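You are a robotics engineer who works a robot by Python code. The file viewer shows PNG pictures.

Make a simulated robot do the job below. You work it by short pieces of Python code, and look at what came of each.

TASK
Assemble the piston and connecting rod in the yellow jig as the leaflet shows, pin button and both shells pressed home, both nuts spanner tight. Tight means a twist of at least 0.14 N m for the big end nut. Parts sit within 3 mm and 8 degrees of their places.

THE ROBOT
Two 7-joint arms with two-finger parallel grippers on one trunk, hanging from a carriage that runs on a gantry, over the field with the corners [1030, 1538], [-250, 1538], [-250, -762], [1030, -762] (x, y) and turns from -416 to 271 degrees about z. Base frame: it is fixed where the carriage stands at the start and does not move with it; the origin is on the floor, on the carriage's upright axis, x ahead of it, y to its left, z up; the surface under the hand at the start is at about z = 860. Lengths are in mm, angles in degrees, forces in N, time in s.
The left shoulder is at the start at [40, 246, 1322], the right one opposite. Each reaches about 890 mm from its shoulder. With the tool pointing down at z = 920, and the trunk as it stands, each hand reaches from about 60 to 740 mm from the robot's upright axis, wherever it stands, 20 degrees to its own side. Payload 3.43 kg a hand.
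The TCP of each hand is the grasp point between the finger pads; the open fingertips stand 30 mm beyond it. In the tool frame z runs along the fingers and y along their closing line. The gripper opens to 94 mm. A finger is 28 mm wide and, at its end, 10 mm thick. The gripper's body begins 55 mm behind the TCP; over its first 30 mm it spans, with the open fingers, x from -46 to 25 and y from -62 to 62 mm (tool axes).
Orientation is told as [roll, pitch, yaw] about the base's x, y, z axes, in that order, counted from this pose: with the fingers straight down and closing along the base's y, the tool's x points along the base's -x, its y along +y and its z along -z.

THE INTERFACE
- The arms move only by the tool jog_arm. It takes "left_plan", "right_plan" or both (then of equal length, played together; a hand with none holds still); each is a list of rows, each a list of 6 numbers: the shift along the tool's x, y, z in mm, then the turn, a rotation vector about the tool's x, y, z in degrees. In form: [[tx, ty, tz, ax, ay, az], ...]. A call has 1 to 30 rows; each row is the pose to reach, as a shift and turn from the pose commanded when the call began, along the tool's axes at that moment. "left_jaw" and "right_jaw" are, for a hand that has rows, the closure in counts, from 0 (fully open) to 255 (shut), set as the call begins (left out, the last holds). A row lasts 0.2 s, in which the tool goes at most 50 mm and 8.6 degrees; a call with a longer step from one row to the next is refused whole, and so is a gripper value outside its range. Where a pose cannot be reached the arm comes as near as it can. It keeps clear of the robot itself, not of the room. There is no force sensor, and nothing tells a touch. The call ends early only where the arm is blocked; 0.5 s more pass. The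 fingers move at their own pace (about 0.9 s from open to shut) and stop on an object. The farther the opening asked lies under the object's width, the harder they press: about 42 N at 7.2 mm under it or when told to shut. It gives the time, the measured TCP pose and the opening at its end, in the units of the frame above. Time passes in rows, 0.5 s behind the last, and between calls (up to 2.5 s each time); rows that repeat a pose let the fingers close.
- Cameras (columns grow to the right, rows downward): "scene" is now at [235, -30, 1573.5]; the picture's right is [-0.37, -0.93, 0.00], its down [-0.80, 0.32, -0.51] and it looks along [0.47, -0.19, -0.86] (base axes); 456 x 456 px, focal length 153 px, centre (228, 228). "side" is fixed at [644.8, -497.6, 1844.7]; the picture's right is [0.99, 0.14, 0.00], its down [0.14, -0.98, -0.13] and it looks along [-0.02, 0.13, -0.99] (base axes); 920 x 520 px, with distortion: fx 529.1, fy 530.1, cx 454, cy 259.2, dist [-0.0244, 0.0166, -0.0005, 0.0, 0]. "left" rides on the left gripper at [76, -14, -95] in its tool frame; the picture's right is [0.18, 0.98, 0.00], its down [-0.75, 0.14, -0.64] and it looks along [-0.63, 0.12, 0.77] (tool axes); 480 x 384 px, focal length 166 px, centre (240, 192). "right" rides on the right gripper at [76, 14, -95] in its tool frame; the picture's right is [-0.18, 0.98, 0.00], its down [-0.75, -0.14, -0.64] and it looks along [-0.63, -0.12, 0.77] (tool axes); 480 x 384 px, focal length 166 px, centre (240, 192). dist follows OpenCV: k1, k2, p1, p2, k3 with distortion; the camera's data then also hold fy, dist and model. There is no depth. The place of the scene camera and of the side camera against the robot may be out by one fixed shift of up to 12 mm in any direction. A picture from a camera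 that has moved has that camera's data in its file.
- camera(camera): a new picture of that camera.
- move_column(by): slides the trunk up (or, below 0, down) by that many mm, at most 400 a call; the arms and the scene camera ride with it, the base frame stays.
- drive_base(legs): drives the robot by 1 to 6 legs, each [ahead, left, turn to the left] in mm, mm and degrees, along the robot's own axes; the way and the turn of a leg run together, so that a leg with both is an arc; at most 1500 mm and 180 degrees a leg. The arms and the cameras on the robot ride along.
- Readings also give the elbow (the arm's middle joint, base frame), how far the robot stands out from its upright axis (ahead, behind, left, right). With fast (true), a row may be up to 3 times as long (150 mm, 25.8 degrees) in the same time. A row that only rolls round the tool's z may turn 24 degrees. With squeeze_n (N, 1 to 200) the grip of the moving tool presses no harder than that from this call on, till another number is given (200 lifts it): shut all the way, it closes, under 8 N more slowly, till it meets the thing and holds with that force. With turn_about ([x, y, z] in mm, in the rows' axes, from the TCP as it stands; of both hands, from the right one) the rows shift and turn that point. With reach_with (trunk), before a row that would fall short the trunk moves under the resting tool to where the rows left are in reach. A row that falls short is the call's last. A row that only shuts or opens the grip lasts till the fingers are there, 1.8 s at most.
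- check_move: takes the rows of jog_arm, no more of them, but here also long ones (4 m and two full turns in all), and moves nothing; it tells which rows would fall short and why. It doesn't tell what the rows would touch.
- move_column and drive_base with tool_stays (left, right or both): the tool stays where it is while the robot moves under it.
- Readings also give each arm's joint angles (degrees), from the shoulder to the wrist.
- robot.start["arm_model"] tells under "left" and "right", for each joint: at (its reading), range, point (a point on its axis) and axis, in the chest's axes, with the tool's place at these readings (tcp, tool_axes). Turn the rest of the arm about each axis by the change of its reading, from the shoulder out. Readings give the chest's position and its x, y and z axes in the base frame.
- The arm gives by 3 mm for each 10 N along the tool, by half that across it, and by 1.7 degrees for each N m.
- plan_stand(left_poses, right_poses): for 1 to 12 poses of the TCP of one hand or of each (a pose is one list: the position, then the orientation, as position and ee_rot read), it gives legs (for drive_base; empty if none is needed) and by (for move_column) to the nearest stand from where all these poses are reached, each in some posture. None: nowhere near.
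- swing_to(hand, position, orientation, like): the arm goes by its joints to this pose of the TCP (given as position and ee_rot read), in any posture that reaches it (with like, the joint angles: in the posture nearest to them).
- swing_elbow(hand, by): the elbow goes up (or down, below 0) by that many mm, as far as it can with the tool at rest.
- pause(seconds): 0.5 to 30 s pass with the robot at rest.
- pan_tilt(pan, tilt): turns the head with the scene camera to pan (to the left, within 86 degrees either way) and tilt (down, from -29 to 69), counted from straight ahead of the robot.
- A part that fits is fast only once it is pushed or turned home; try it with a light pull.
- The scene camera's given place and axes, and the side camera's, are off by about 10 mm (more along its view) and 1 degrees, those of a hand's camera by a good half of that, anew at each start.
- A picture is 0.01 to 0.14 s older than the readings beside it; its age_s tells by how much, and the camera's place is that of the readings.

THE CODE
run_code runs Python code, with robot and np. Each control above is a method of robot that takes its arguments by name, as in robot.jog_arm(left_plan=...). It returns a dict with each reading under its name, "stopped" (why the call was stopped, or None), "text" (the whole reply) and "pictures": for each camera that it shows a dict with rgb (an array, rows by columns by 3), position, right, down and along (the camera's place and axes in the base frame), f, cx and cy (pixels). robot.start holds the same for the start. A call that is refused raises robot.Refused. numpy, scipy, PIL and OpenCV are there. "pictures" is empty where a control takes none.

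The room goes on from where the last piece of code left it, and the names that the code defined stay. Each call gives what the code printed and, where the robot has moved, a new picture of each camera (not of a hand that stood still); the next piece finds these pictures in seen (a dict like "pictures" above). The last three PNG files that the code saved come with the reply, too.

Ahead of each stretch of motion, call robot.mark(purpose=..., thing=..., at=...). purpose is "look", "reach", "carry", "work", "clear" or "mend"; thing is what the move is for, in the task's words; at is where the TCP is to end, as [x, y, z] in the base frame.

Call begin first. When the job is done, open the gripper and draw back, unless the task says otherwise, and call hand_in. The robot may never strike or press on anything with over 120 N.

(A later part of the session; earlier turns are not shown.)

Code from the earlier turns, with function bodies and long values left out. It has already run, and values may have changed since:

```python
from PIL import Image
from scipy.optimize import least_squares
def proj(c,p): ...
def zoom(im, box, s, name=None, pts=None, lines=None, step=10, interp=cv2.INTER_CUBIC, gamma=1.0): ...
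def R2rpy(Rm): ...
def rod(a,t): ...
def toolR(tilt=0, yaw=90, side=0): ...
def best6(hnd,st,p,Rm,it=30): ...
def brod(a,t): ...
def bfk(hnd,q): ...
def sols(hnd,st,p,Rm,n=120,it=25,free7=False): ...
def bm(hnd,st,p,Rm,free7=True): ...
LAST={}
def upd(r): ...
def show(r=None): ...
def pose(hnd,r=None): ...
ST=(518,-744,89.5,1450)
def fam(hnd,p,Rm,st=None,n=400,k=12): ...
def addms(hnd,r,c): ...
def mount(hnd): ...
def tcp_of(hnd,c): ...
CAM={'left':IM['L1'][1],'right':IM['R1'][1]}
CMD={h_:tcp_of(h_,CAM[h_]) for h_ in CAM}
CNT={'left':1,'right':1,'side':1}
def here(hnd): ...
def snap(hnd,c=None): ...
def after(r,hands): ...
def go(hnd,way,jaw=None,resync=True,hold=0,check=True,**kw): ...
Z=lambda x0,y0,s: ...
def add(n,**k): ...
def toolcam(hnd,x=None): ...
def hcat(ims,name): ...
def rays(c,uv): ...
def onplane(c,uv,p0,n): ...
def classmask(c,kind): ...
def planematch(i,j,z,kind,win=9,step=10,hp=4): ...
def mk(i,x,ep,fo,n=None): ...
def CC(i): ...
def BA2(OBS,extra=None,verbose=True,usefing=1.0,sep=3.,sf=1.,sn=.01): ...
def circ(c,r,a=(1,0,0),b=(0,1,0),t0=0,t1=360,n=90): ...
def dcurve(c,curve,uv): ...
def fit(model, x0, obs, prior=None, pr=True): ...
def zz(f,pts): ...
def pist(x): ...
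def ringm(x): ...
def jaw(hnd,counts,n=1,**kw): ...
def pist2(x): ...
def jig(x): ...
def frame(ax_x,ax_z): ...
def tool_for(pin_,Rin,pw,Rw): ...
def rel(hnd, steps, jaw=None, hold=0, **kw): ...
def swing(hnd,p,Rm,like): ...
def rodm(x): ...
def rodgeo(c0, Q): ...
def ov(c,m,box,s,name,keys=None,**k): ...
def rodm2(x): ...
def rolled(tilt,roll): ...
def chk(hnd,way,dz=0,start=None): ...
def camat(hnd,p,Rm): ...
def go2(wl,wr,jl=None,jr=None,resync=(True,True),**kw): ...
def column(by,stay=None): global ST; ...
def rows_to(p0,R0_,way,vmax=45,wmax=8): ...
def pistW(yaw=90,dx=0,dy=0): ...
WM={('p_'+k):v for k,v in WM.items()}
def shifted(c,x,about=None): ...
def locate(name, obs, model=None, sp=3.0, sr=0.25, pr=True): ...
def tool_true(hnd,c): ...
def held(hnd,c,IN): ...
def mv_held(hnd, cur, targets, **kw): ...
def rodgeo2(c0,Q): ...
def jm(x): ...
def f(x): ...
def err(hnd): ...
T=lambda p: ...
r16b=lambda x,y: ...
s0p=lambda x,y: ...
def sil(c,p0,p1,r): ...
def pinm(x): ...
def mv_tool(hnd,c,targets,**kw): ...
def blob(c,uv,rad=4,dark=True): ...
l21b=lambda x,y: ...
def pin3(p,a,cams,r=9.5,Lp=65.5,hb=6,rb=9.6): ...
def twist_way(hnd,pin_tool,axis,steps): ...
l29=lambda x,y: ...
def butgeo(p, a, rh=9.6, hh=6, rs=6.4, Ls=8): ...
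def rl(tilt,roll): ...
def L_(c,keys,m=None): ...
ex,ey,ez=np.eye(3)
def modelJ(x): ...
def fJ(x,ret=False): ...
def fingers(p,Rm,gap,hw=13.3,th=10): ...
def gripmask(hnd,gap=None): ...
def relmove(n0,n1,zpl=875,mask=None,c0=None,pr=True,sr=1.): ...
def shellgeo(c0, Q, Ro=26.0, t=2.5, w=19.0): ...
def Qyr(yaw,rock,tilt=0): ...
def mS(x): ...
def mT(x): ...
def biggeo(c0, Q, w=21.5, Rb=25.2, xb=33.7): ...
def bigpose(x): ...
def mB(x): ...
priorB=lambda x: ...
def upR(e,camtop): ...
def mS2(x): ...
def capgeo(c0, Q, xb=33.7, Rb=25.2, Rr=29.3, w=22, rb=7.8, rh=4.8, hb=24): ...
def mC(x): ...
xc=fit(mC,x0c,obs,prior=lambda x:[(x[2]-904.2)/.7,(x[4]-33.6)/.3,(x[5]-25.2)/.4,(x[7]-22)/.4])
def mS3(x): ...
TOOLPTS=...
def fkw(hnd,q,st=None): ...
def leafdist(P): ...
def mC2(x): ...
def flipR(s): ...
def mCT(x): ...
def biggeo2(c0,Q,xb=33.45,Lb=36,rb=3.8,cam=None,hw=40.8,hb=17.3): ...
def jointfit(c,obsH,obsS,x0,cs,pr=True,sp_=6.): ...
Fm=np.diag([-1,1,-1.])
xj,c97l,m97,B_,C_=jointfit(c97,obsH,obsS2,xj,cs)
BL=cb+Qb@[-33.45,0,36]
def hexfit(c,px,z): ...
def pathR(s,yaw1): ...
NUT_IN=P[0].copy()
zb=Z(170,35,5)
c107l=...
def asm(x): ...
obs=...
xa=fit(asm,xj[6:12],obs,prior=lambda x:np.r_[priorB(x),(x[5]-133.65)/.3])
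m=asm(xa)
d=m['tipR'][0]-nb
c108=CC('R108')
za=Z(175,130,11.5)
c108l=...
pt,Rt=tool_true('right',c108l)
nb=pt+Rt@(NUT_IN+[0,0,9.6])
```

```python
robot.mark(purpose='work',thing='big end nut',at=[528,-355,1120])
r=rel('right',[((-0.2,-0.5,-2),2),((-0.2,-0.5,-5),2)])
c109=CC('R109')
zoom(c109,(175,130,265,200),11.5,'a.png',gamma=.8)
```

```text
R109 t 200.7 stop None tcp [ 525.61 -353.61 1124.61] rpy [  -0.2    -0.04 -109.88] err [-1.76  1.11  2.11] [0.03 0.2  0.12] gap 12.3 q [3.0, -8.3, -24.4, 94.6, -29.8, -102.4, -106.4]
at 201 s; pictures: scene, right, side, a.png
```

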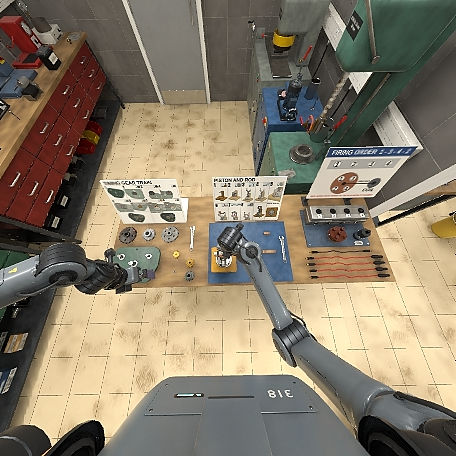

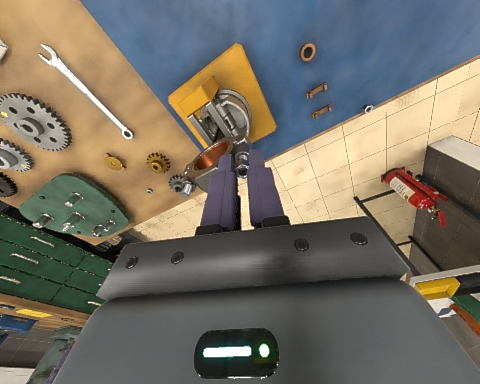

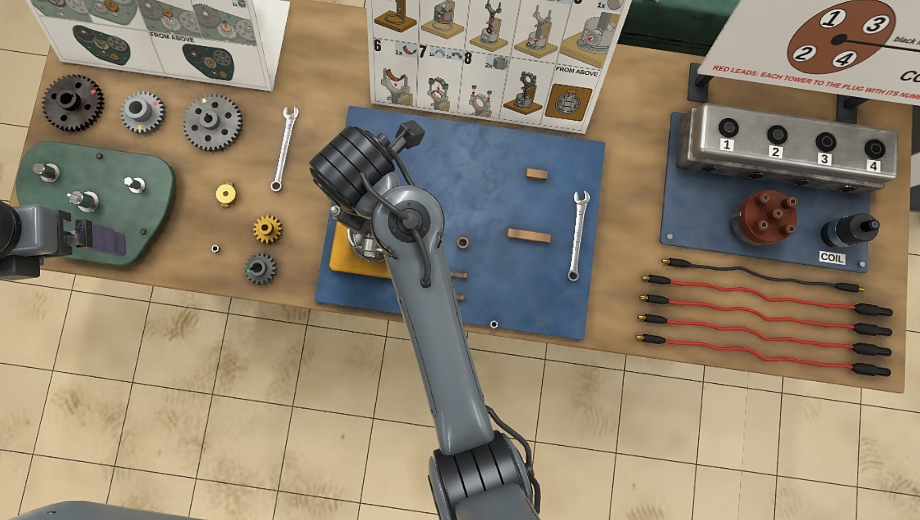

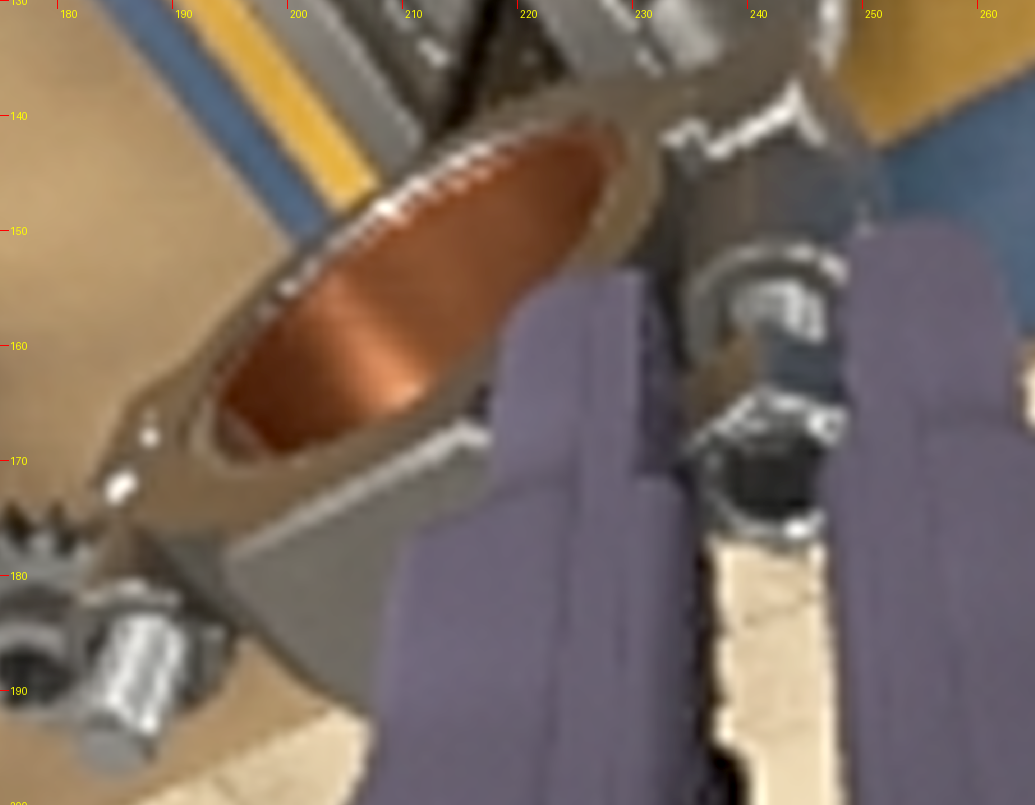

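```python
def roll(deg,about=(0,0,0),dz=0.,step=24,jaw=None,pre=0,hold=0,hnd='right',**kw):
    n=int(np.ceil(abs(deg)/step-1e-6)); rows=[[0.]*6]*pre+[[0.,0.,float(dz*i/n),0.,0.,float(deg*i/n)] for i in range(1,n+1)]; rows+=[rows[-1]]*hold
    a={hnd+'_plan':rows}
    if jaw is not None: a[hnd+'_jaw']=int(jaw)
    if np.any(about): a['turn_about']=[float(v) for v in about]
    r=robot.jog_arm(**a,**kw)
    p,Rm=CMD[hnd]; R2=Rm@rod(ez,np.radians(deg)); ab=np.array(about,float); CMD[hnd]=(p+Rm@(ab+[0,0,dz])-R2@ab,R2)
    return after(r,[hnd])
try:
    r=roll(144,about=(-1.0,0,0),dz=0.6)
except robot.Refused as e:
    print('refused',e)
zoom(CAM['right'],(170,110,320,220),7,'a.png',gamma=.8)
```

```text
R110 t 202.9 stop None tcp [ 527.3  -355.19 1121.78] rpy [ -0.3    0.23 133.8 ] err [-0.    1.43 -0.13] [-0.05 -0.38 27.8 ] gap 12.3 q [13.3, 1.7, -52.5, 92.0, 51.8, -104.5, -43.6]
at 203 s; pictures: scene, right, side, a.png
```

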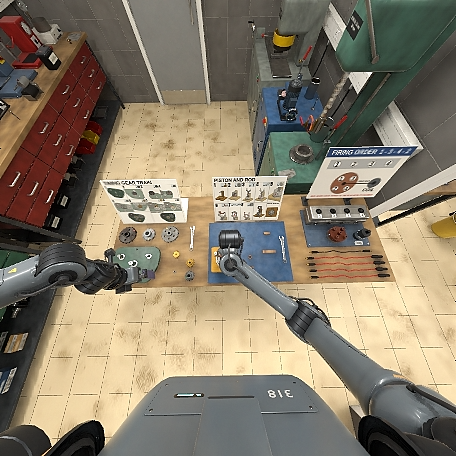

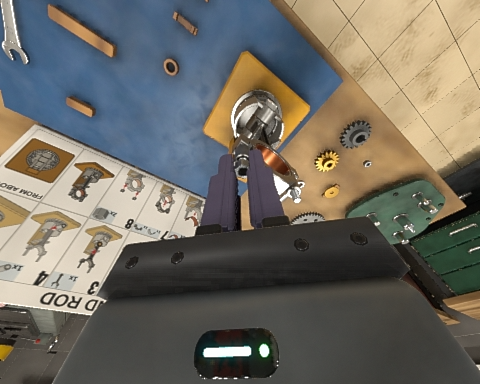

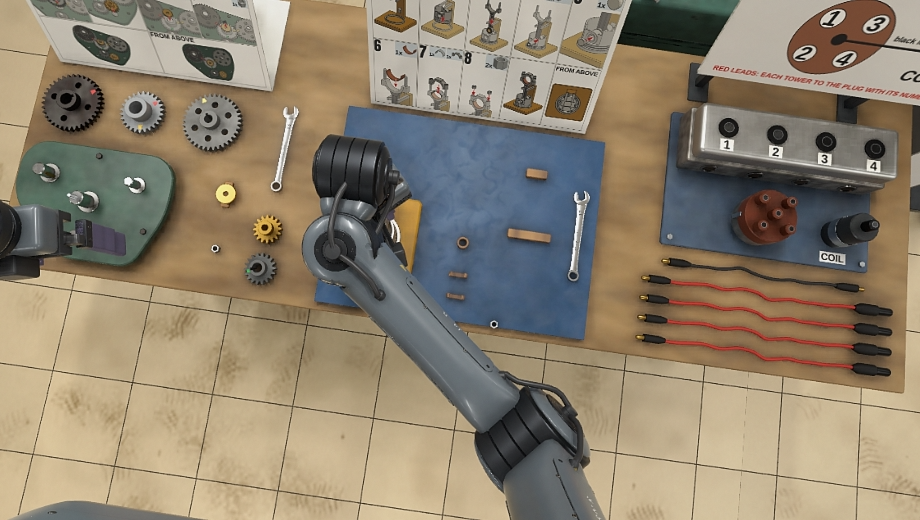

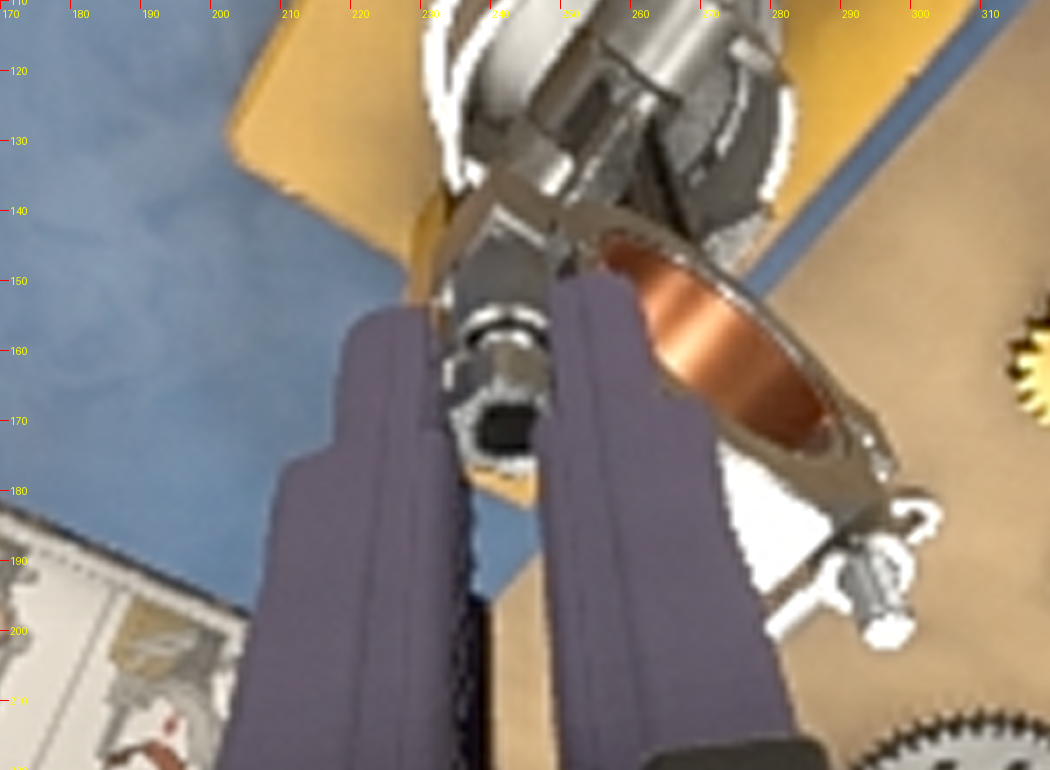

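```python
print(r['text'])
r2=robot.camera(camera='right'); print(r2['text'][:900])
```

```text
clock: 202.9
left_position: [170.7, -470.1, 1205.8]
left_ee_rot: [0.0, 0.3, -74.7]
left_finger_gap: 93.7
left_joint angles: [85.5, 79.0, -116.9, 132.6, -66.3, -21.5, -25.0]
left_elbow: [-54.9, -611.3, 1583.1]
right_position: [529.1, -355.5, 1121.9]
right_ee_rot: [-0.2, 0.2, 133.7]
right_finger_gap: 12.3
right_joint angles: [13.3, 1.7, -52.5, 92.0, 51.8, -104.5, -43.6]
right_elbow: [749.9, -607.7, 1282.0]
right hand out of reach, approached as far as the arm can: row 5 (row 5: the arm would meet the robot's body; short by 0.0 mm and 4.0 degrees)
right joints allow a turn about the tool's z of: [0.0, -180.0]
trunk travel left (down, up): [-759.0, 22.0]
robot x, y, heading: [519.3, -743.4, 89.7]
stands out: [439.0, 94.0, 647.0, 318.0]
chest position: [518.5, -743.4, 1605.7]
chest axes: [[0.0076, 1.0, 0.0], [-1.0, 0.0076, -0.0001], [-0.0001, 0.0, 1.0]]
head pan, tilt: [0.0, 68.8]
taken
at 203 s; pictures: none, as the robot has not moved
```

```python
CMD['right']=(np.array([527.6,-355.0,1121.9]),toolR(0,133.8))
fam('right',CMD['right'][0],CMD['right'][1],k=16)
zoom(CC('R110'),(225,130,310,210),12,'a.png',gamma=1.0)
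```

```text
[  99  -12 -147   95  -31    5  150] 0 elbow [ 682 -377 1629]
[  84    3 -124   91  -56   -7  133] 22 elbow [ 761 -370 1552]
[  70   10 -105   88  -71  -19  123] 12 elbow [ 794 -390 1483]
[ 63  11 -94  86 -78 -26 119] 5 elbow [ 802 -407 1447]
[ 57  11 -86  85 -83 -32 116] 0 elbow [ 803 -422 1422]
[ 56  11 -85  84 -84 -33 116] 0 elbow [ 802 -424 1419]
[  24    3  -66   85   84 -113  -64] 0 elbow [ 753 -558 1299]
[  12    1  -50   93   47 -104  -41] 11 elbow [ 748 -616 1277]
[   7   -1  -42   95   22 -102  -24] 13 elbow [ 741 -640 1272]
[   5   -3  -35   96    2 -101  -11] 13 elbow [ 731 -653 1271]
[   4   -4  -32   96   -9 -102   -4] 13 elbow [ 723 -657 1271]
[   3  -11  -20   93  -43 -103   19] 11 elbow [ 691 -658 1276]
[   4  -14  -15   91  -56 -105   28] 8 elbow [ 675 -653 1281]
[   5  -19   -9   88  -72 -108   38] 4 elbow [ 652 -646 1290]
[   6  -21   -5   86  -79 -111   42] 1 elbow [ 640 -642 1295]
[   6  -23   -3   85  -84 -113   45] 0 elbow [ 631 -639 1299]
at 203 s; pictures: a.png
```

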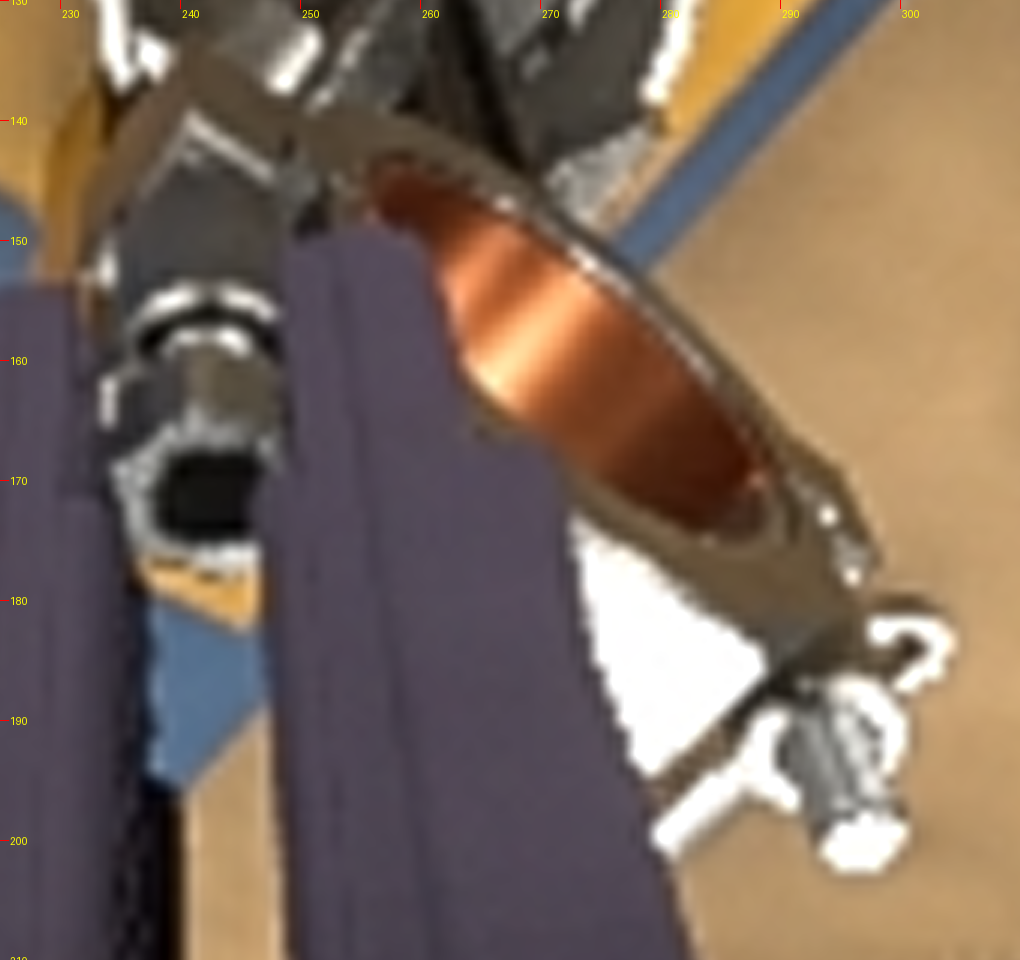

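```python
c110=CC('R110'); kk=['ring','restC','matFL','matBR','spring','nut1']
zoom(c110,(0,0,360,140),2.8,'a.png',pts=[proj(c110,np.atleast_2d(WM[k]))[0] for k in kk])
hcat([zoom(c110,(u-15,v-15,u+15,v+15),10,None,pts=[(u,v)]) for u,v in [proj(c110,np.atleast_2d(WM[k]))[0] for k in ['ring','restC','matFL']]]+[zoom(c109,(u-15,v-15,u+15,v+15),10,None,pts=[(u,v)]) for u,v in [proj(c109,np.atleast_2d(WM[k]))[0] for k in ['ring','nut1','postBL']]],'b.png')
```

```text
at 203 s; pictures: a.png, b.png
```

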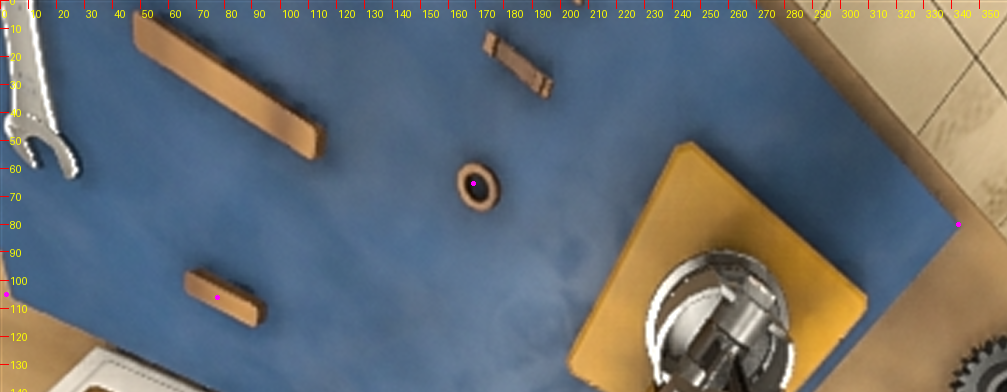

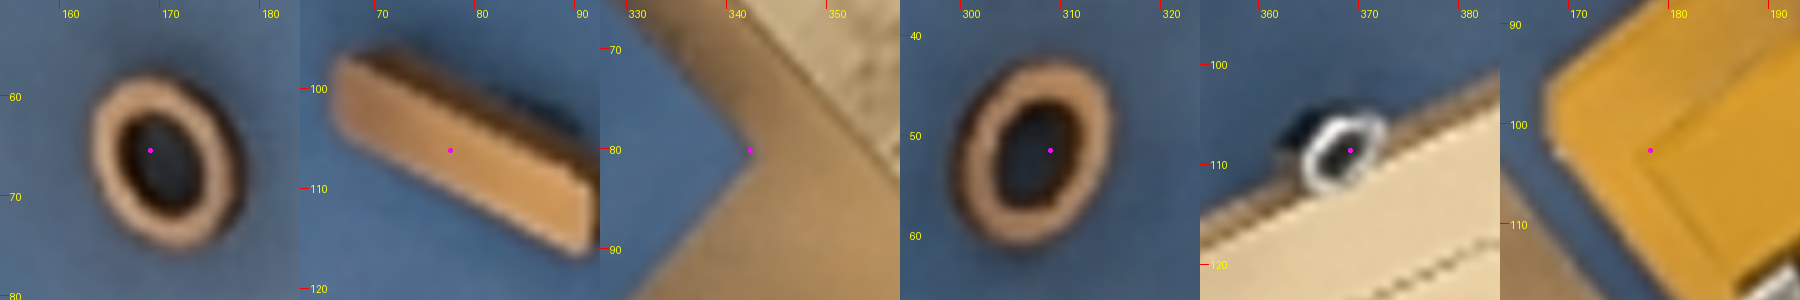

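```python
CMD['right']=(np.array([527.6,-355.0,1121.9]),toolR(0,133.8))
r=rel('right',[((0,0,0),3)]*3+[((0,0,14),14)],jaw=200)
c111=CC('R111')
zoom(c111,(225,125,310,205),12,'a.png',gamma=1.0)
```

```text
NOT MOVED right hand would fall short: row 4 (row 4: the arm would meet the robot's body; short by 14.0 mm and 0.0 degrees; another posture of the arm reaches the last pose; with reach_with the robot looks for a place from which the rows are in reach)
Traceback (most recent call last):
  File "code184", line 3, in <module>
    c111=CC('R111')
  File "code20", line 10, in CC
    def CC(i): return mk(i,CAL[IM[i][0]],EP0,FOC[IM[i][0]],IMN.get(i))
                               ~~^^^
KeyError: 'R111'
at 203 s; pictures: scene, side
```

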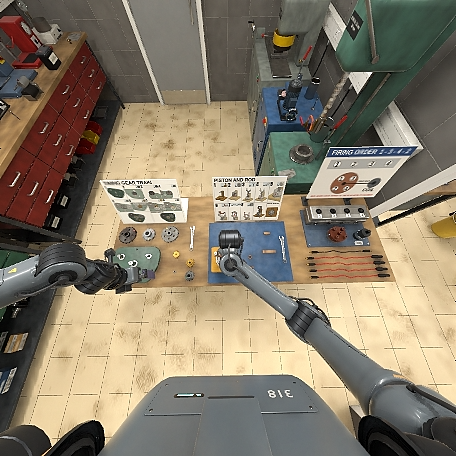

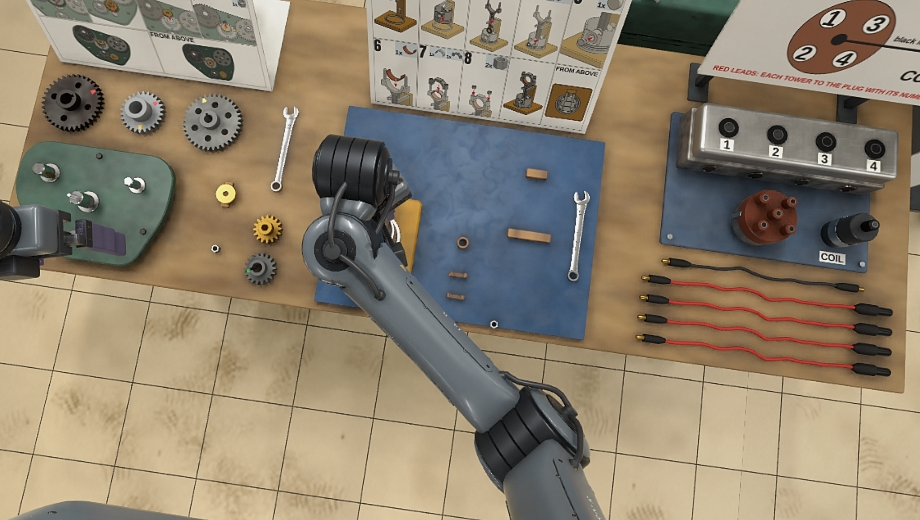

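```python
pa,Ra=CMD['right']
w1=[(pa,Ra),(pa+[0,0,3],toolR(0,139)),(pa+[0,0,16],toolR(0,155)),(pa+[0,0,25],toolR(0,175))]
print(chk('right',w1))
for yaw in (35.8,335.8,275.8):
    print(yaw); fam('right',np.array([732.3,-480.6,935]),toolR(0,yaw),k=9)
for yaw in (50,):
    print('boltL',yaw); fam('right',BL+[0,0,40],toolR(0,yaw),k=14)
```

```text
(4, 'every row is in reach')
35.8
[  65   22 -147   91  -23  -24 -150] 0 elbow [ 879 -427 1447]
[  56   32 -129   90  -31  -29 -163] 9 elbow [ 925 -469 1421]
[ 20  41 -75  89 -44 -44 164] 7 elbow [ 964 -605 1348]
[  2  35 -48  89 -45 -53 145] 26 elbow [ 942 -675 1317]
[ -7  29 -33  89 -41 -59 130] 42 elbow [ 914 -719 1300]
[-19  13 -14  91 -20 -68  89] 35 elbow [ 831 -788 1282]
[-22  -3  -5  92  12 -69  46] 20 elbow [ 745 -806 1280]
[-20 -17   5  90  34 -64  11] 6 elbow [ 668 -785 1289]
[-17 -23  11  89  40 -61  -1] 0 elbow [ 637 -769 1296]
335.8
[  65   22 -147   91  -23  -24  -90] 0 elbow [ 879 -427 1447]
[  57   31 -131   90  -31  -28 -102] 16 elbow [ 922 -466 1423]
[  38   40 -100   89  -40  -37 -121] 44 elbow [ 960 -541 1381]
[  19   41  -73   89  -44  -45 -137] 35 elbow [ 963 -610 1346]
[   0   34  -45   89  -44  -55 -158] 14 elbow [ 937 -685 1313]
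[-12  25 -26  90 -37 -63 179] -7 elbow [ 893 -743 1292]
[-22   4  -9  92  -2 -70 126] 27 elbow [ 785 -804 1280]
[-21 -13   1  91  29 -66  81] 10 elbow [ 691 -795 1285]
[-17 -23  11  89  40 -61  59] 0 elbow [ 637 -769 1296]
275.8
[  65   22 -147   91  -23  -24  -30] 0 elbow [ 879 -427 1447]
[  53   34 -125   90  -33  -30  -46] 22 elbow [ 934 -481 1414]
[  42   39 -106   90  -38  -35  -57] 40 elbow [ 956 -527 1389]
[ 15  40 -67  89 -44 -47 -80] 39 elbow [ 961 -623 1340]
[ -1  34 -44  89 -44 -55 -99] 40 elbow [ 936 -688 1311]
[ -11   25  -27   90  -38  -62 -119] 46 elbow [ 896 -740 1293]
[ -22    7  -10   92   -7  -70 -168] 3 elbow [ 797 -801 1280]
[-21 -12   1  91  28 -67 143] 11 elbow [ 695 -796 1284]
[-17 -23  11  89  40 -61 119] 0 elbow [ 637 -769 1296]
boltL 50
[ 100  -22 -147   87  -29   12 -120] 0 elbow [ 625 -397 1634]
[  81   -5 -119   82  -61   -5 -142] 17 elbow [ 708 -377 1538]
[  64    0  -95   77  -79  -24 -155] 5 elbow [ 736 -402 1455]
[  60    0  -88   75  -83  -30 -158] 0 elbow [ 737 -413 1435]
[  26   -7  -67   75   84 -111   22] 0 elbow [ 694 -549 1312]
[  26   -7  -67   75   84 -111   22] 0 elbow [ 694 -549 1312]
[  18   -6  -58   83   56 -104   42] 10 elbow [ 702 -586 1293]
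[  14   -6  -52   86   36 -103   56] 12 elbow [ 704 -605 1286]
[  12   -7  -47   88   21 -102   67] 13 elbow [ 703 -617 1283]
[   9   -9  -39   89   -6 -101   85] 13 elbow [ 694 -630 1281]
[   8  -11  -34   88  -22 -102   96] 12 elbow [ 684 -632 1283]
[   9  -17  -24   84  -53 -104  118] 6 elbow [ 657 -627 1292]
[  11  -22  -15   78  -77 -109  135] 0 elbow [ 630 -617 1306]
[  11  -23  -14   77  -79 -109  137] 0 elbow [ 627 -616 1307]
at 203 s; pictures: scene, side
```

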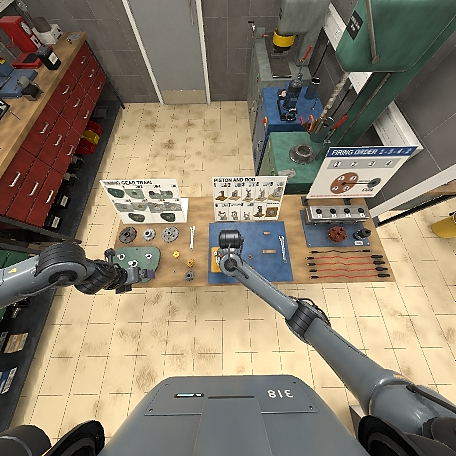

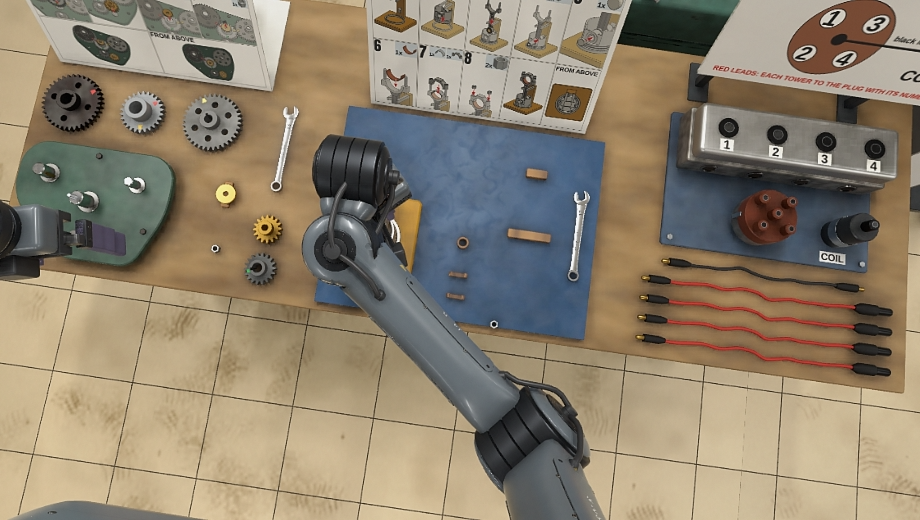

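```python
robot.mark(purpose='clear',thing='big end nut',at=[528,-355,1147])
r=go('right',[(pa,Ra)]*3+[(pa+[0,0,3],toolR(0,139)),(pa+[0,0,16],toolR(0,155)),(pa+[0,0,25],toolR(0,163))],jaw=207,resync=False)
c111=CC('R111')
zoom(c111,(215,115,300,200),12,'a.png',gamma=1.0)
```

```text
R111 t 205.4 stop None tcp [ 526.18 -356.82 1145.42] rpy [ -0.09   0.   163.52] err [-1.42 -1.82 -1.48] [ 0.09 -0.03  0.52] gap 17.6 q [12.1, 2.2, -49.3, 97.2, 38.7, -107.0, -62.9]
at 205 s; pictures: scene, right, side, a.png
```

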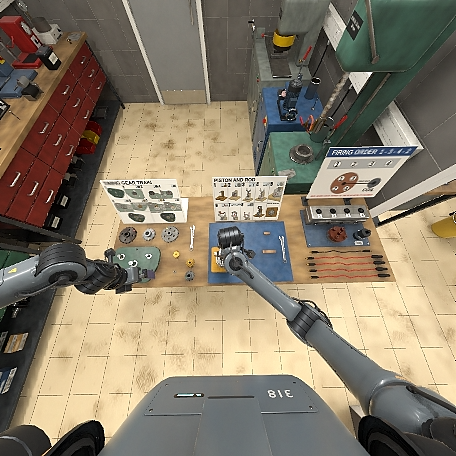

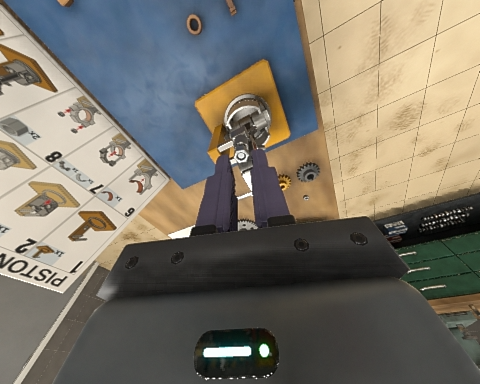

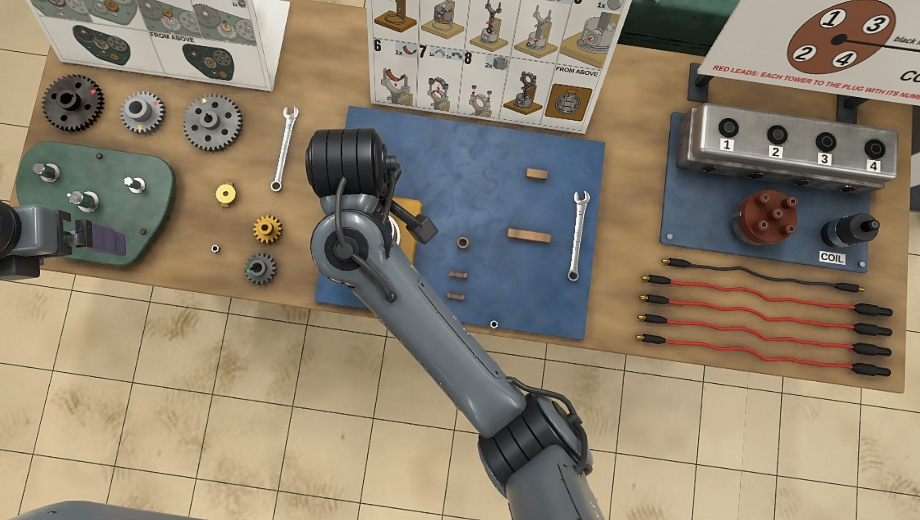

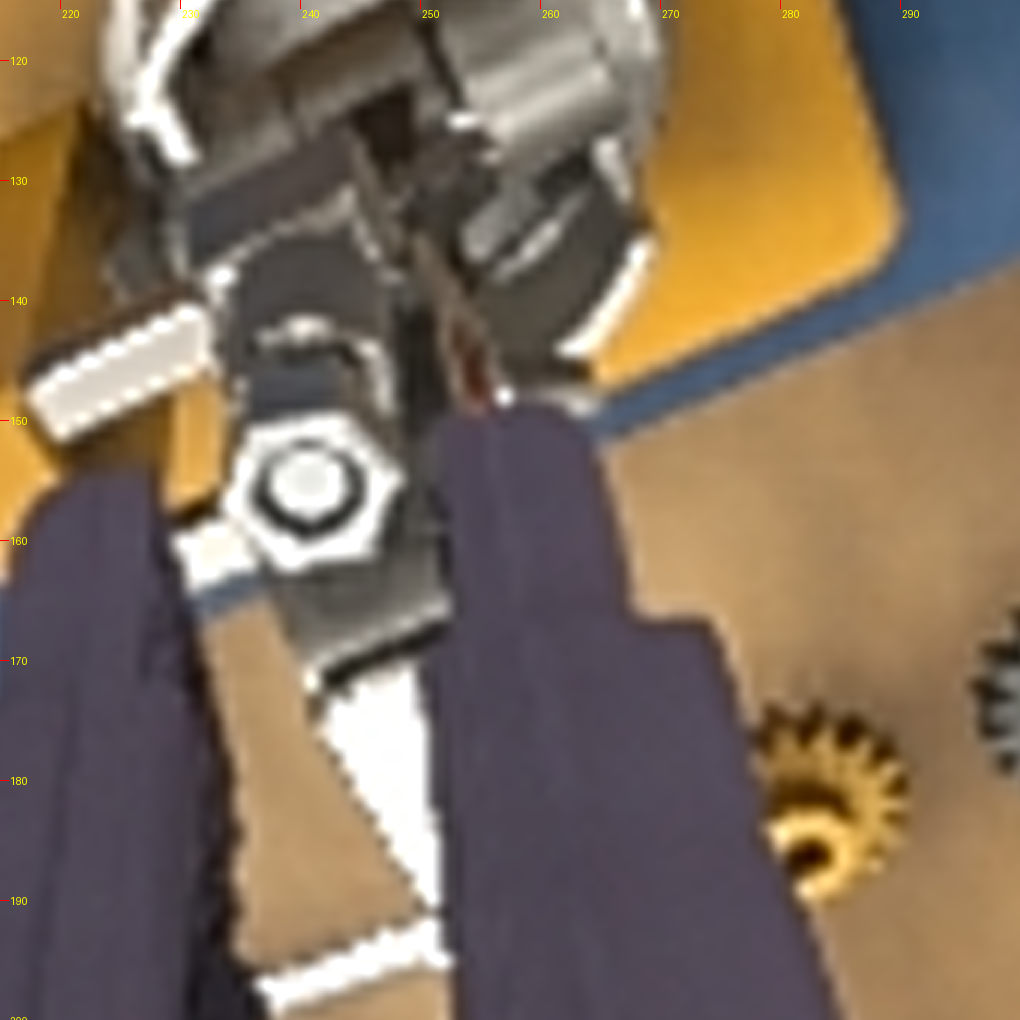

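```python
def asm2(cb,Qb,nutR=None,nutL=None,hb=21.9,Hn=9.6,Lb=36,hp=35.5,xp=14):
    T=lambda p:np.array(p,float)@Qb.T+cb; m=biggeo2(cb,Qb,Lb=Lb,hw=41)
    for sx,k,nut in((1,'R',nutR),(-1,'L',nutL)):
        m['boss'+k]=T(circ(np.array([sx*33.45,0,hb]),7.33,ex,ey)); m['pad'+k]=T([[sx*xp,-11,hp],[sx*xp,11,hp]]); m['padF'+k]=m['pad'+k][:1]; m['padB'+k]=m['pad'+k][1:]
        m['cB'+k]=T([[sx*41,8.5,0]]); m['end'+k]=T([[sx*41,-8.5,0],[sx*41,8.5,0]])
        if nut is not None:
            h,a=nut; th=np.radians(a+60*np.arange(7))
            m['hex'+k]=T(np.c_[sx*33.45+7.55*np.cos(th),7.55*np.sin(th),np.full(7,hb+h+Hn)]); m['hexb'+k]=T(np.c_[sx*33.45+7.55*np.cos(th),7.55*np.sin(th),np.full(7,hb+h)]); m['nut'+k]=T([[sx*33.45,0,hb+h+Hn]])
    m['padF']=T([[-xp,-11,hp],[xp,-11,hp]]); m['padB']=T([[-xp,11,hp],[xp,11,hp]])
    return m
CB0,QB0=bigpose(xa)
def nutfit(name,side,obs,h0,a0,sp=3.,pr=True):
    c=CC(name)
    def parts(x): return shifted(c,x[:6]),asm2(CB0,QB0,**{'nut'+side:(x[6],x[7])})
    def f(x):
        c2,m=parts(x); return np.concatenate([dcurve(c2,m[k],uv)/.3 for k,uv in obs]+[x[:3]/sp,x[3:6]/.6,[(x[6]-h0)/10,(x[7]-a0)/30]])
    s_=least_squares(f,np.r_[np.zeros(6),h0,a0],loss='soft_l1'); c2,m=parts(s_.x)
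    if pr: print(name,s_.x.round(2),'sd',np.sqrt(np.diag(np.linalg.inv(s_.jac.T@s_.jac)))[6:].round(2),[round(float(np.sqrt((dcurve(c2,m[k],uv)**2).mean())),2) for k,uv in obs])
    return s_.x,c2,m
za=Z(215,115,12)
obs=[('hexR',zz(za,[(300,416),(385,450),(390,520),(330,566),(250,535),(235,460)])),('nutR',[za(310,490)]),('tipR',[za(308,484)]),('bossR',zz(za,[(305,316),(392,390),(365,335)])),('endR',zz(za,[(250,243),(320,207)])),('padL',zz(za,[(280,985),(420,935)])),('padR',zz(za,[(340,700),(410,667)]))]
xn,c111l,mm=nutfit('R111','R',obs,6,15)
ov(c111l,mm,(215,115,300,200),12,'a.png',keys=['hexR','hexbR','tipcR','bossR','topR','padL','padR','padB'])
```

```text
R111 [ 0.59  5.64 -1.74  0.03 -0.87  3.81  5.79 13.37] sd [ 0.61 19.94] [0.22, 0.11, 0.16, 0.36, 0.34, 7.33, 0.37]
at 205 s; pictures: a.png
```

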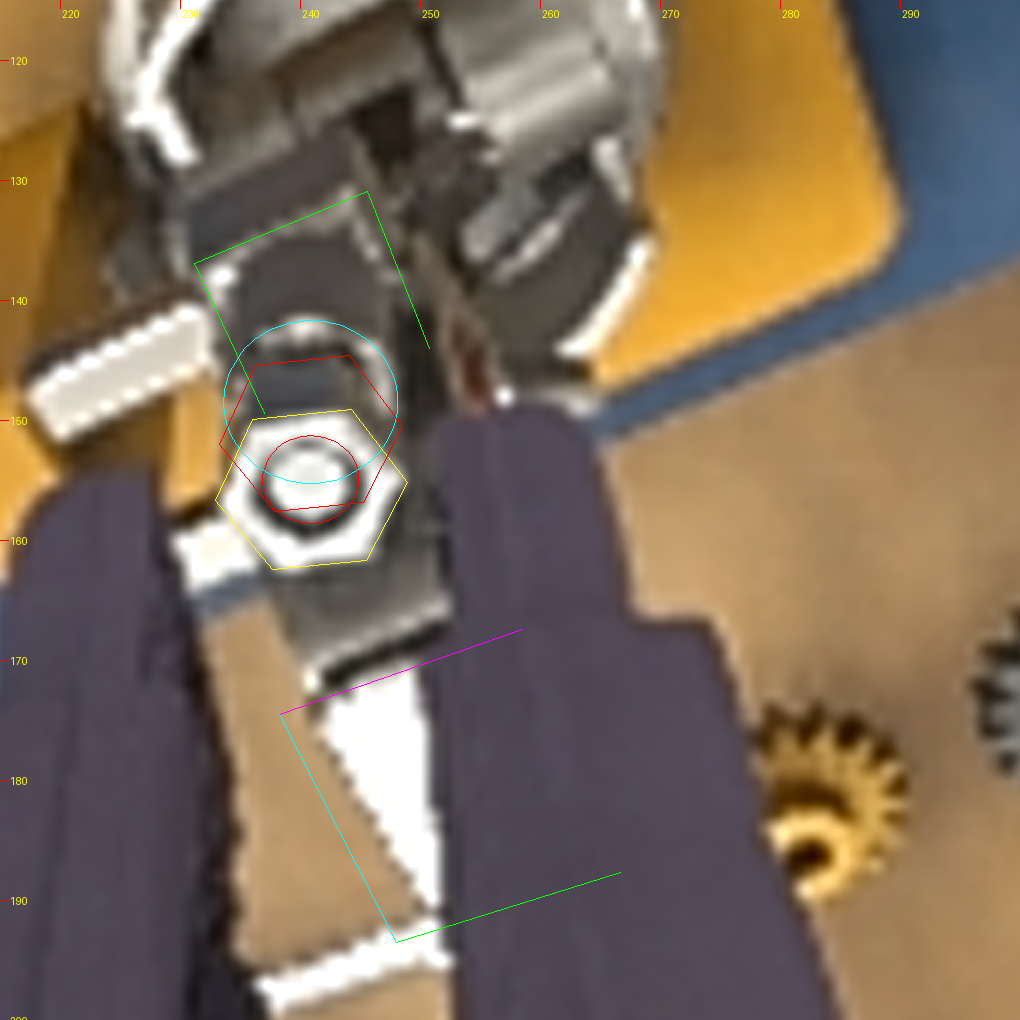

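```python
xn,c111l,mm=nutfit('R111','R',[o for o in obs if o[0]!='padL'],6,15)
N1=np.array([732.3,-480.6,878.9]); Rn=toolR(0,335.8); pre=np.r_[N1[:2],950]
qq,mg,_=sols('right',ST,pre,Rn,n=400); q1=qq[np.argmin(abs(qq[:,2]+120))]; print(q1.round())
def jigdist(P):
    lo=np.array([420,-430,869.]); hi=np.array([565,-285,1100.]); return np.linalg.norm(np.maximum(0,np.maximum(lo-P,P-hi)),axis=-1)
for start in (None,(np.array([620,-420,1140.]),toolR(0,185))):
    if start is None: q0=np.array(LAST['right_joint angles'])
    else:
        qs,_,_=sols('right',ST,*start,n=300); q0=qs[np.argmin(np.abs(qs-np.array(LAST['right_joint angles'])).sum(1))]
    print(q0.round())
    t,Rt,pts=fkw('right',np.linspace(q0,q1,11))
    for i in range(11):
        P=t[i]+TOOLPTS@Rt[i].T; print('  ',t[i].round(),'minz',P[:,2].min().round(),'jig',jigdist(P).min().round(),'tilt',np.degrees(np.arccos(-Rt[i][2,2])).round())
```

```text
R111 [-0.45  0.87 -0.74  0.03 -0.71 -0.1   5.77 16.89] sd [ 0.56 10.2 ] [0.17, 0.15, 0.23, 0.41, 0.18, 0.18]
[  53.   36. -121.   93.  -36.  -32. -107.]
[  12.    2.  -49.   97.   39. -107.  -63.]
   [ 527. -357. 1146.] minz 1115.0 jig 15.0 tilt 0.0
   [ 518. -332. 1146.] minz 1102.0 jig 2.0 tilt 12.0
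   [ 506. -315. 1143.] minz 1091.0 jig 0.0 tilt 22.0
   [ 494. -309. 1135.] minz 1080.0 jig 0.0 tilt 30.0
   [ 486. -312. 1118.] minz 1066.0 jig 0.0 tilt 34.0
   [ 488. -325. 1092.] minz 1046.0 jig 0.0 tilt 36.0
   [ 503. -347. 1059.] minz 1021.0 jig 0.0 tilt 34.0
   [ 536. -374. 1023.] minz 988.0 jig 0.0 tilt 29.0
   [ 587. -406.  990.] minz 951.0 jig 0.0 tilt 21.0
   [ 654. -442.  963.] minz 926.0 jig 17.0 tilt 11.0
   [ 732. -481.  950.] minz 920.0 jig 80.0 tilt 0.0
[  -1.   15.  -44.  115.   37. -107.  -87.]
   [ 620. -420. 1140.] minz 1110.0 jig 37.0 tilt 0.0
   [ 595. -393. 1139.] minz 1099.0 jig 17.0 tilt 10.0
   [ 568. -374. 1135.] minz 1089.0 jig 19.0 tilt 19.0
   [ 542. -366. 1127.] minz 1079.0 jig 11.0 tilt 26.0
   [ 523. -368. 1111.] minz 1065.0 jig 0.0 tilt 30.0
   [ 514. -378. 1088.] minz 1046.0 jig 0.0 tilt 32.0
   [ 520. -396. 1057.] minz 1020.0 jig 0.0 tilt 30.0
   [ 546. -417. 1023.] minz 989.0 jig 1.0 tilt 26.0
   [ 591. -439.  990.] minz 953.0 jig 0.0 tilt 19.0
   [ 654. -460.  964.] minz 929.0 jig 17.0 tilt 11.0
   [ 732. -481.  950.] minz 920.0 jig 80.0 tilt 0.0
at 205 s; pictures: none, as the robot has not moved
```

```python
robot.mark(purpose='reach',thing='big end nut',at=[732,-481,904])
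Rn=toolR(0,275.8)
way=[(np.array([610,-395,1135.]),toolR(0,190)),(np.array([690,-450,1040.]),toolR(0,235)),(np.array([732.3,-480.6,935.]),Rn,30)]
r=go('right',way,jaw=186,resync=False)
if r:
    print(r['right_elbow'])
    r=robot.swing_elbow(hand='right',by=float(1425-r['right_elbow'][2])); after(r,['right']); print(r['right_elbow'])
    c=CC('R%d'%CNT['right']); zoom(c,(200,110,290,200),10,'a.png',gamma=.9,pts=proj(c,N1[None]))
```

```text
R112 t 209.1 stop None tcp [ 731.62 -480.95  934.42] rpy [  0.06   0.06 -83.86] err [-0.68 -0.35 -0.58] [ 0.07 -0.05  0.34] gap 25.2 q [-19.0, 13.8, -14.5, 91.2, -21.0, -67.9, -148.7]
[838.9, -782.7, 1284.2]
R113 t 212.1 stop None tcp [ 731.43 -480.21  935.38] rpy [  0.12   0.01 -84.02] err [-0.87  0.39  0.38] [ 0.02 -0.12  0.18] gap 25.2 q [48.5, 36.3, -116.9, 89.5, -35.3, -32.0, -51.1]
[943.1, -497.0, 1404.3]
at 212 s; pictures: scene, right, side, a.png
```

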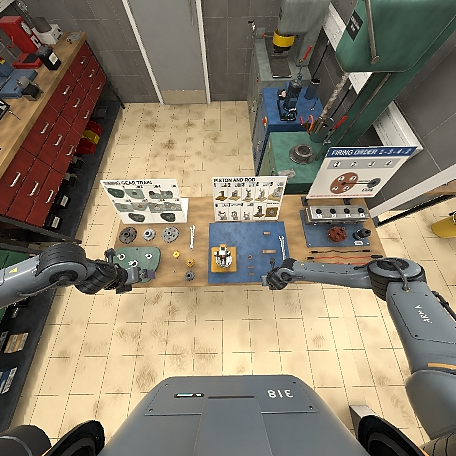

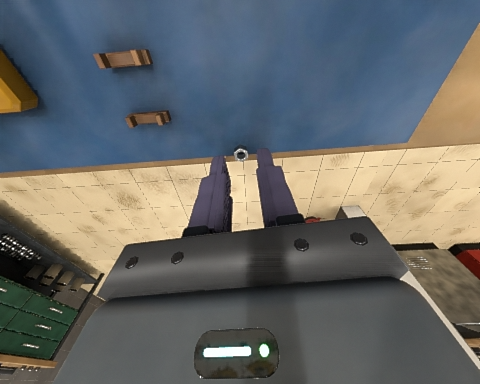

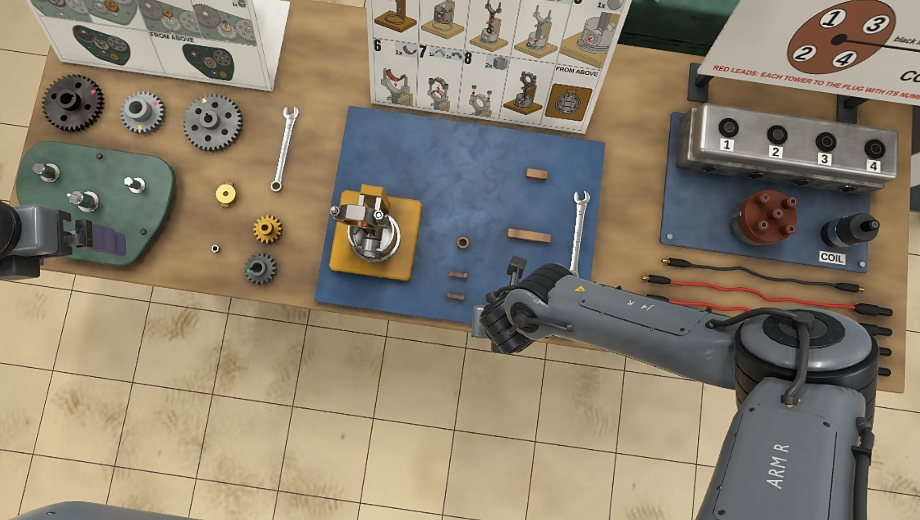

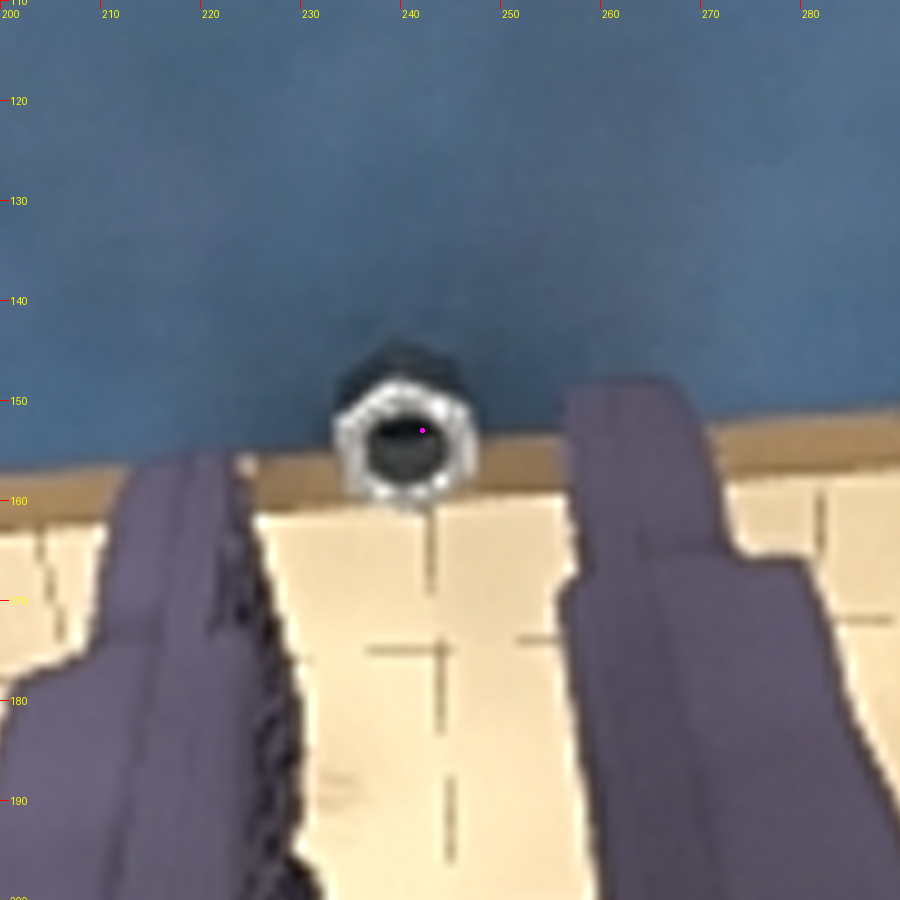

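```python
import inspect
c=CC('R113')
cR=locate('R113',[('nut1',[(240.5,154.4)]),('matF2',[(200,156.8),(290,150.8)]),('matFR',[(408,143)])])
print(tool_true('right',cR)[0],R2rpy(tool_true('right',cR)[1]))
print(hexfit(cR,[(239.7,147.8),(246.8,150.8),(247.8,157.5),(241.5,161.2),(234.5,158.5),(233.5,152)],878.9))
zoom(c,(180,110,320,300),5,'a.png')
Image.fromarray(c['rgb']).resize((960,768)).save('b.png')
```

```text
R113 shift [ 1.32  0.68 -1.47  0.04  0.11  0.36] sd [0.92 0.83 0.97 0.25 0.26 0.19] rms [0.11, 0.01, 0.11]
[ 733.04 -479.47  933.86] [  0.02   0.06 -83.66]
(array([ 732.17, -480.76,  878.9 ]), np.float64(7.3525348911289425), np.float64(-27.767899186964943))
at 212 s; pictures: a.png, b.png
```

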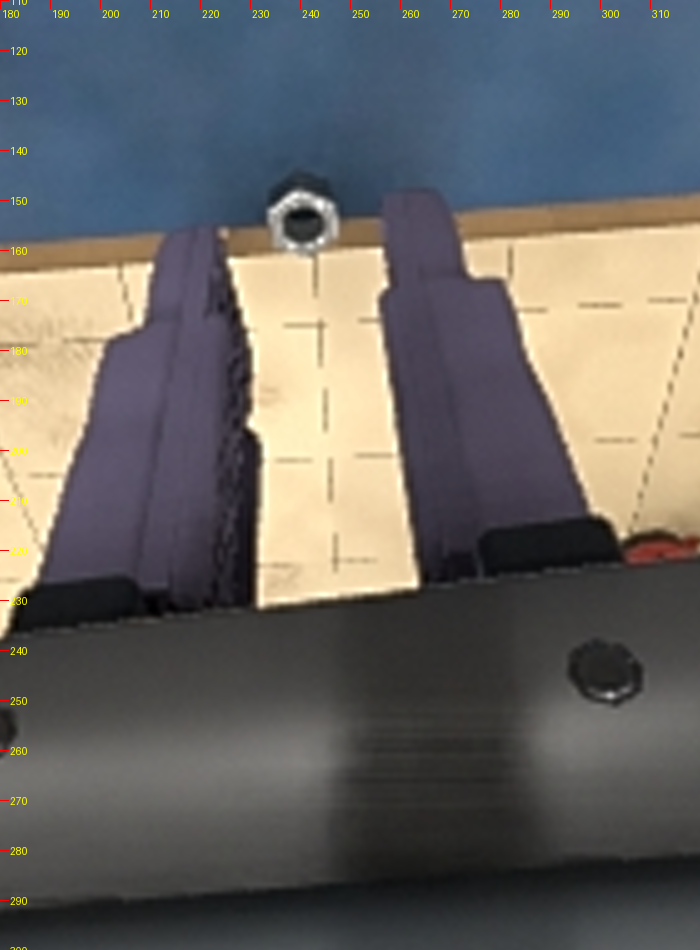

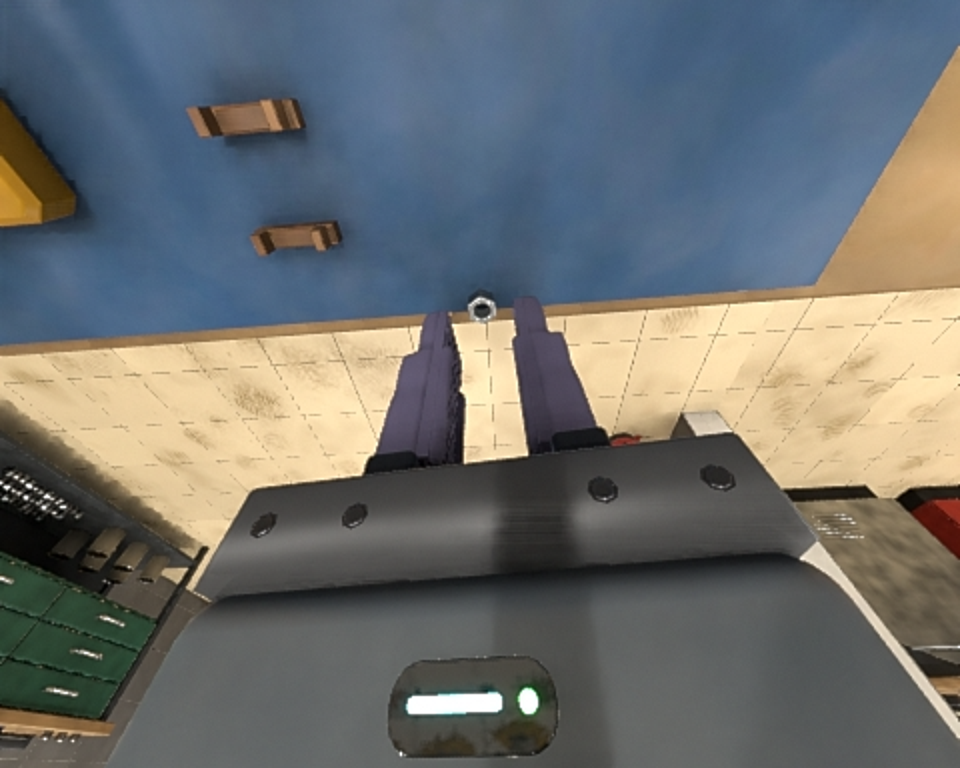

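```python
Rg=toolR(0,274.5); pn=np.array([732.2,-480.7,904.])
pt=pn-7.7*Rg[:,0]-0.55*Rg[:,1]
robot.mark(purpose='reach',thing='big end nut',at=pt.tolist())
r=mv_tool('right',cR,[(pt+[0,0,10],Rg,15),(pt,Rg,6)],jaw=196)
c=CAM['right']; print(proj(c,np.array([WM['nut1']]).reshape(-1,3)))
zoom(c,(190,110,300,220),8,'a.png')
```

```text
R114 t 213.4 stop None tcp [ 732.32 -489.94  905.83] rpy [  0.11  -0.1  -85.88] err [ 0.81 -0.39  0.68] [-0.04 -0.13  0.15] gap 21.3 q [44.8, 33.8, -117.1, 83.7, -31.6, -30.8, -52.0]
[[237.99 160.86]]
at 213 s; pictures: scene, right, side, a.png
```

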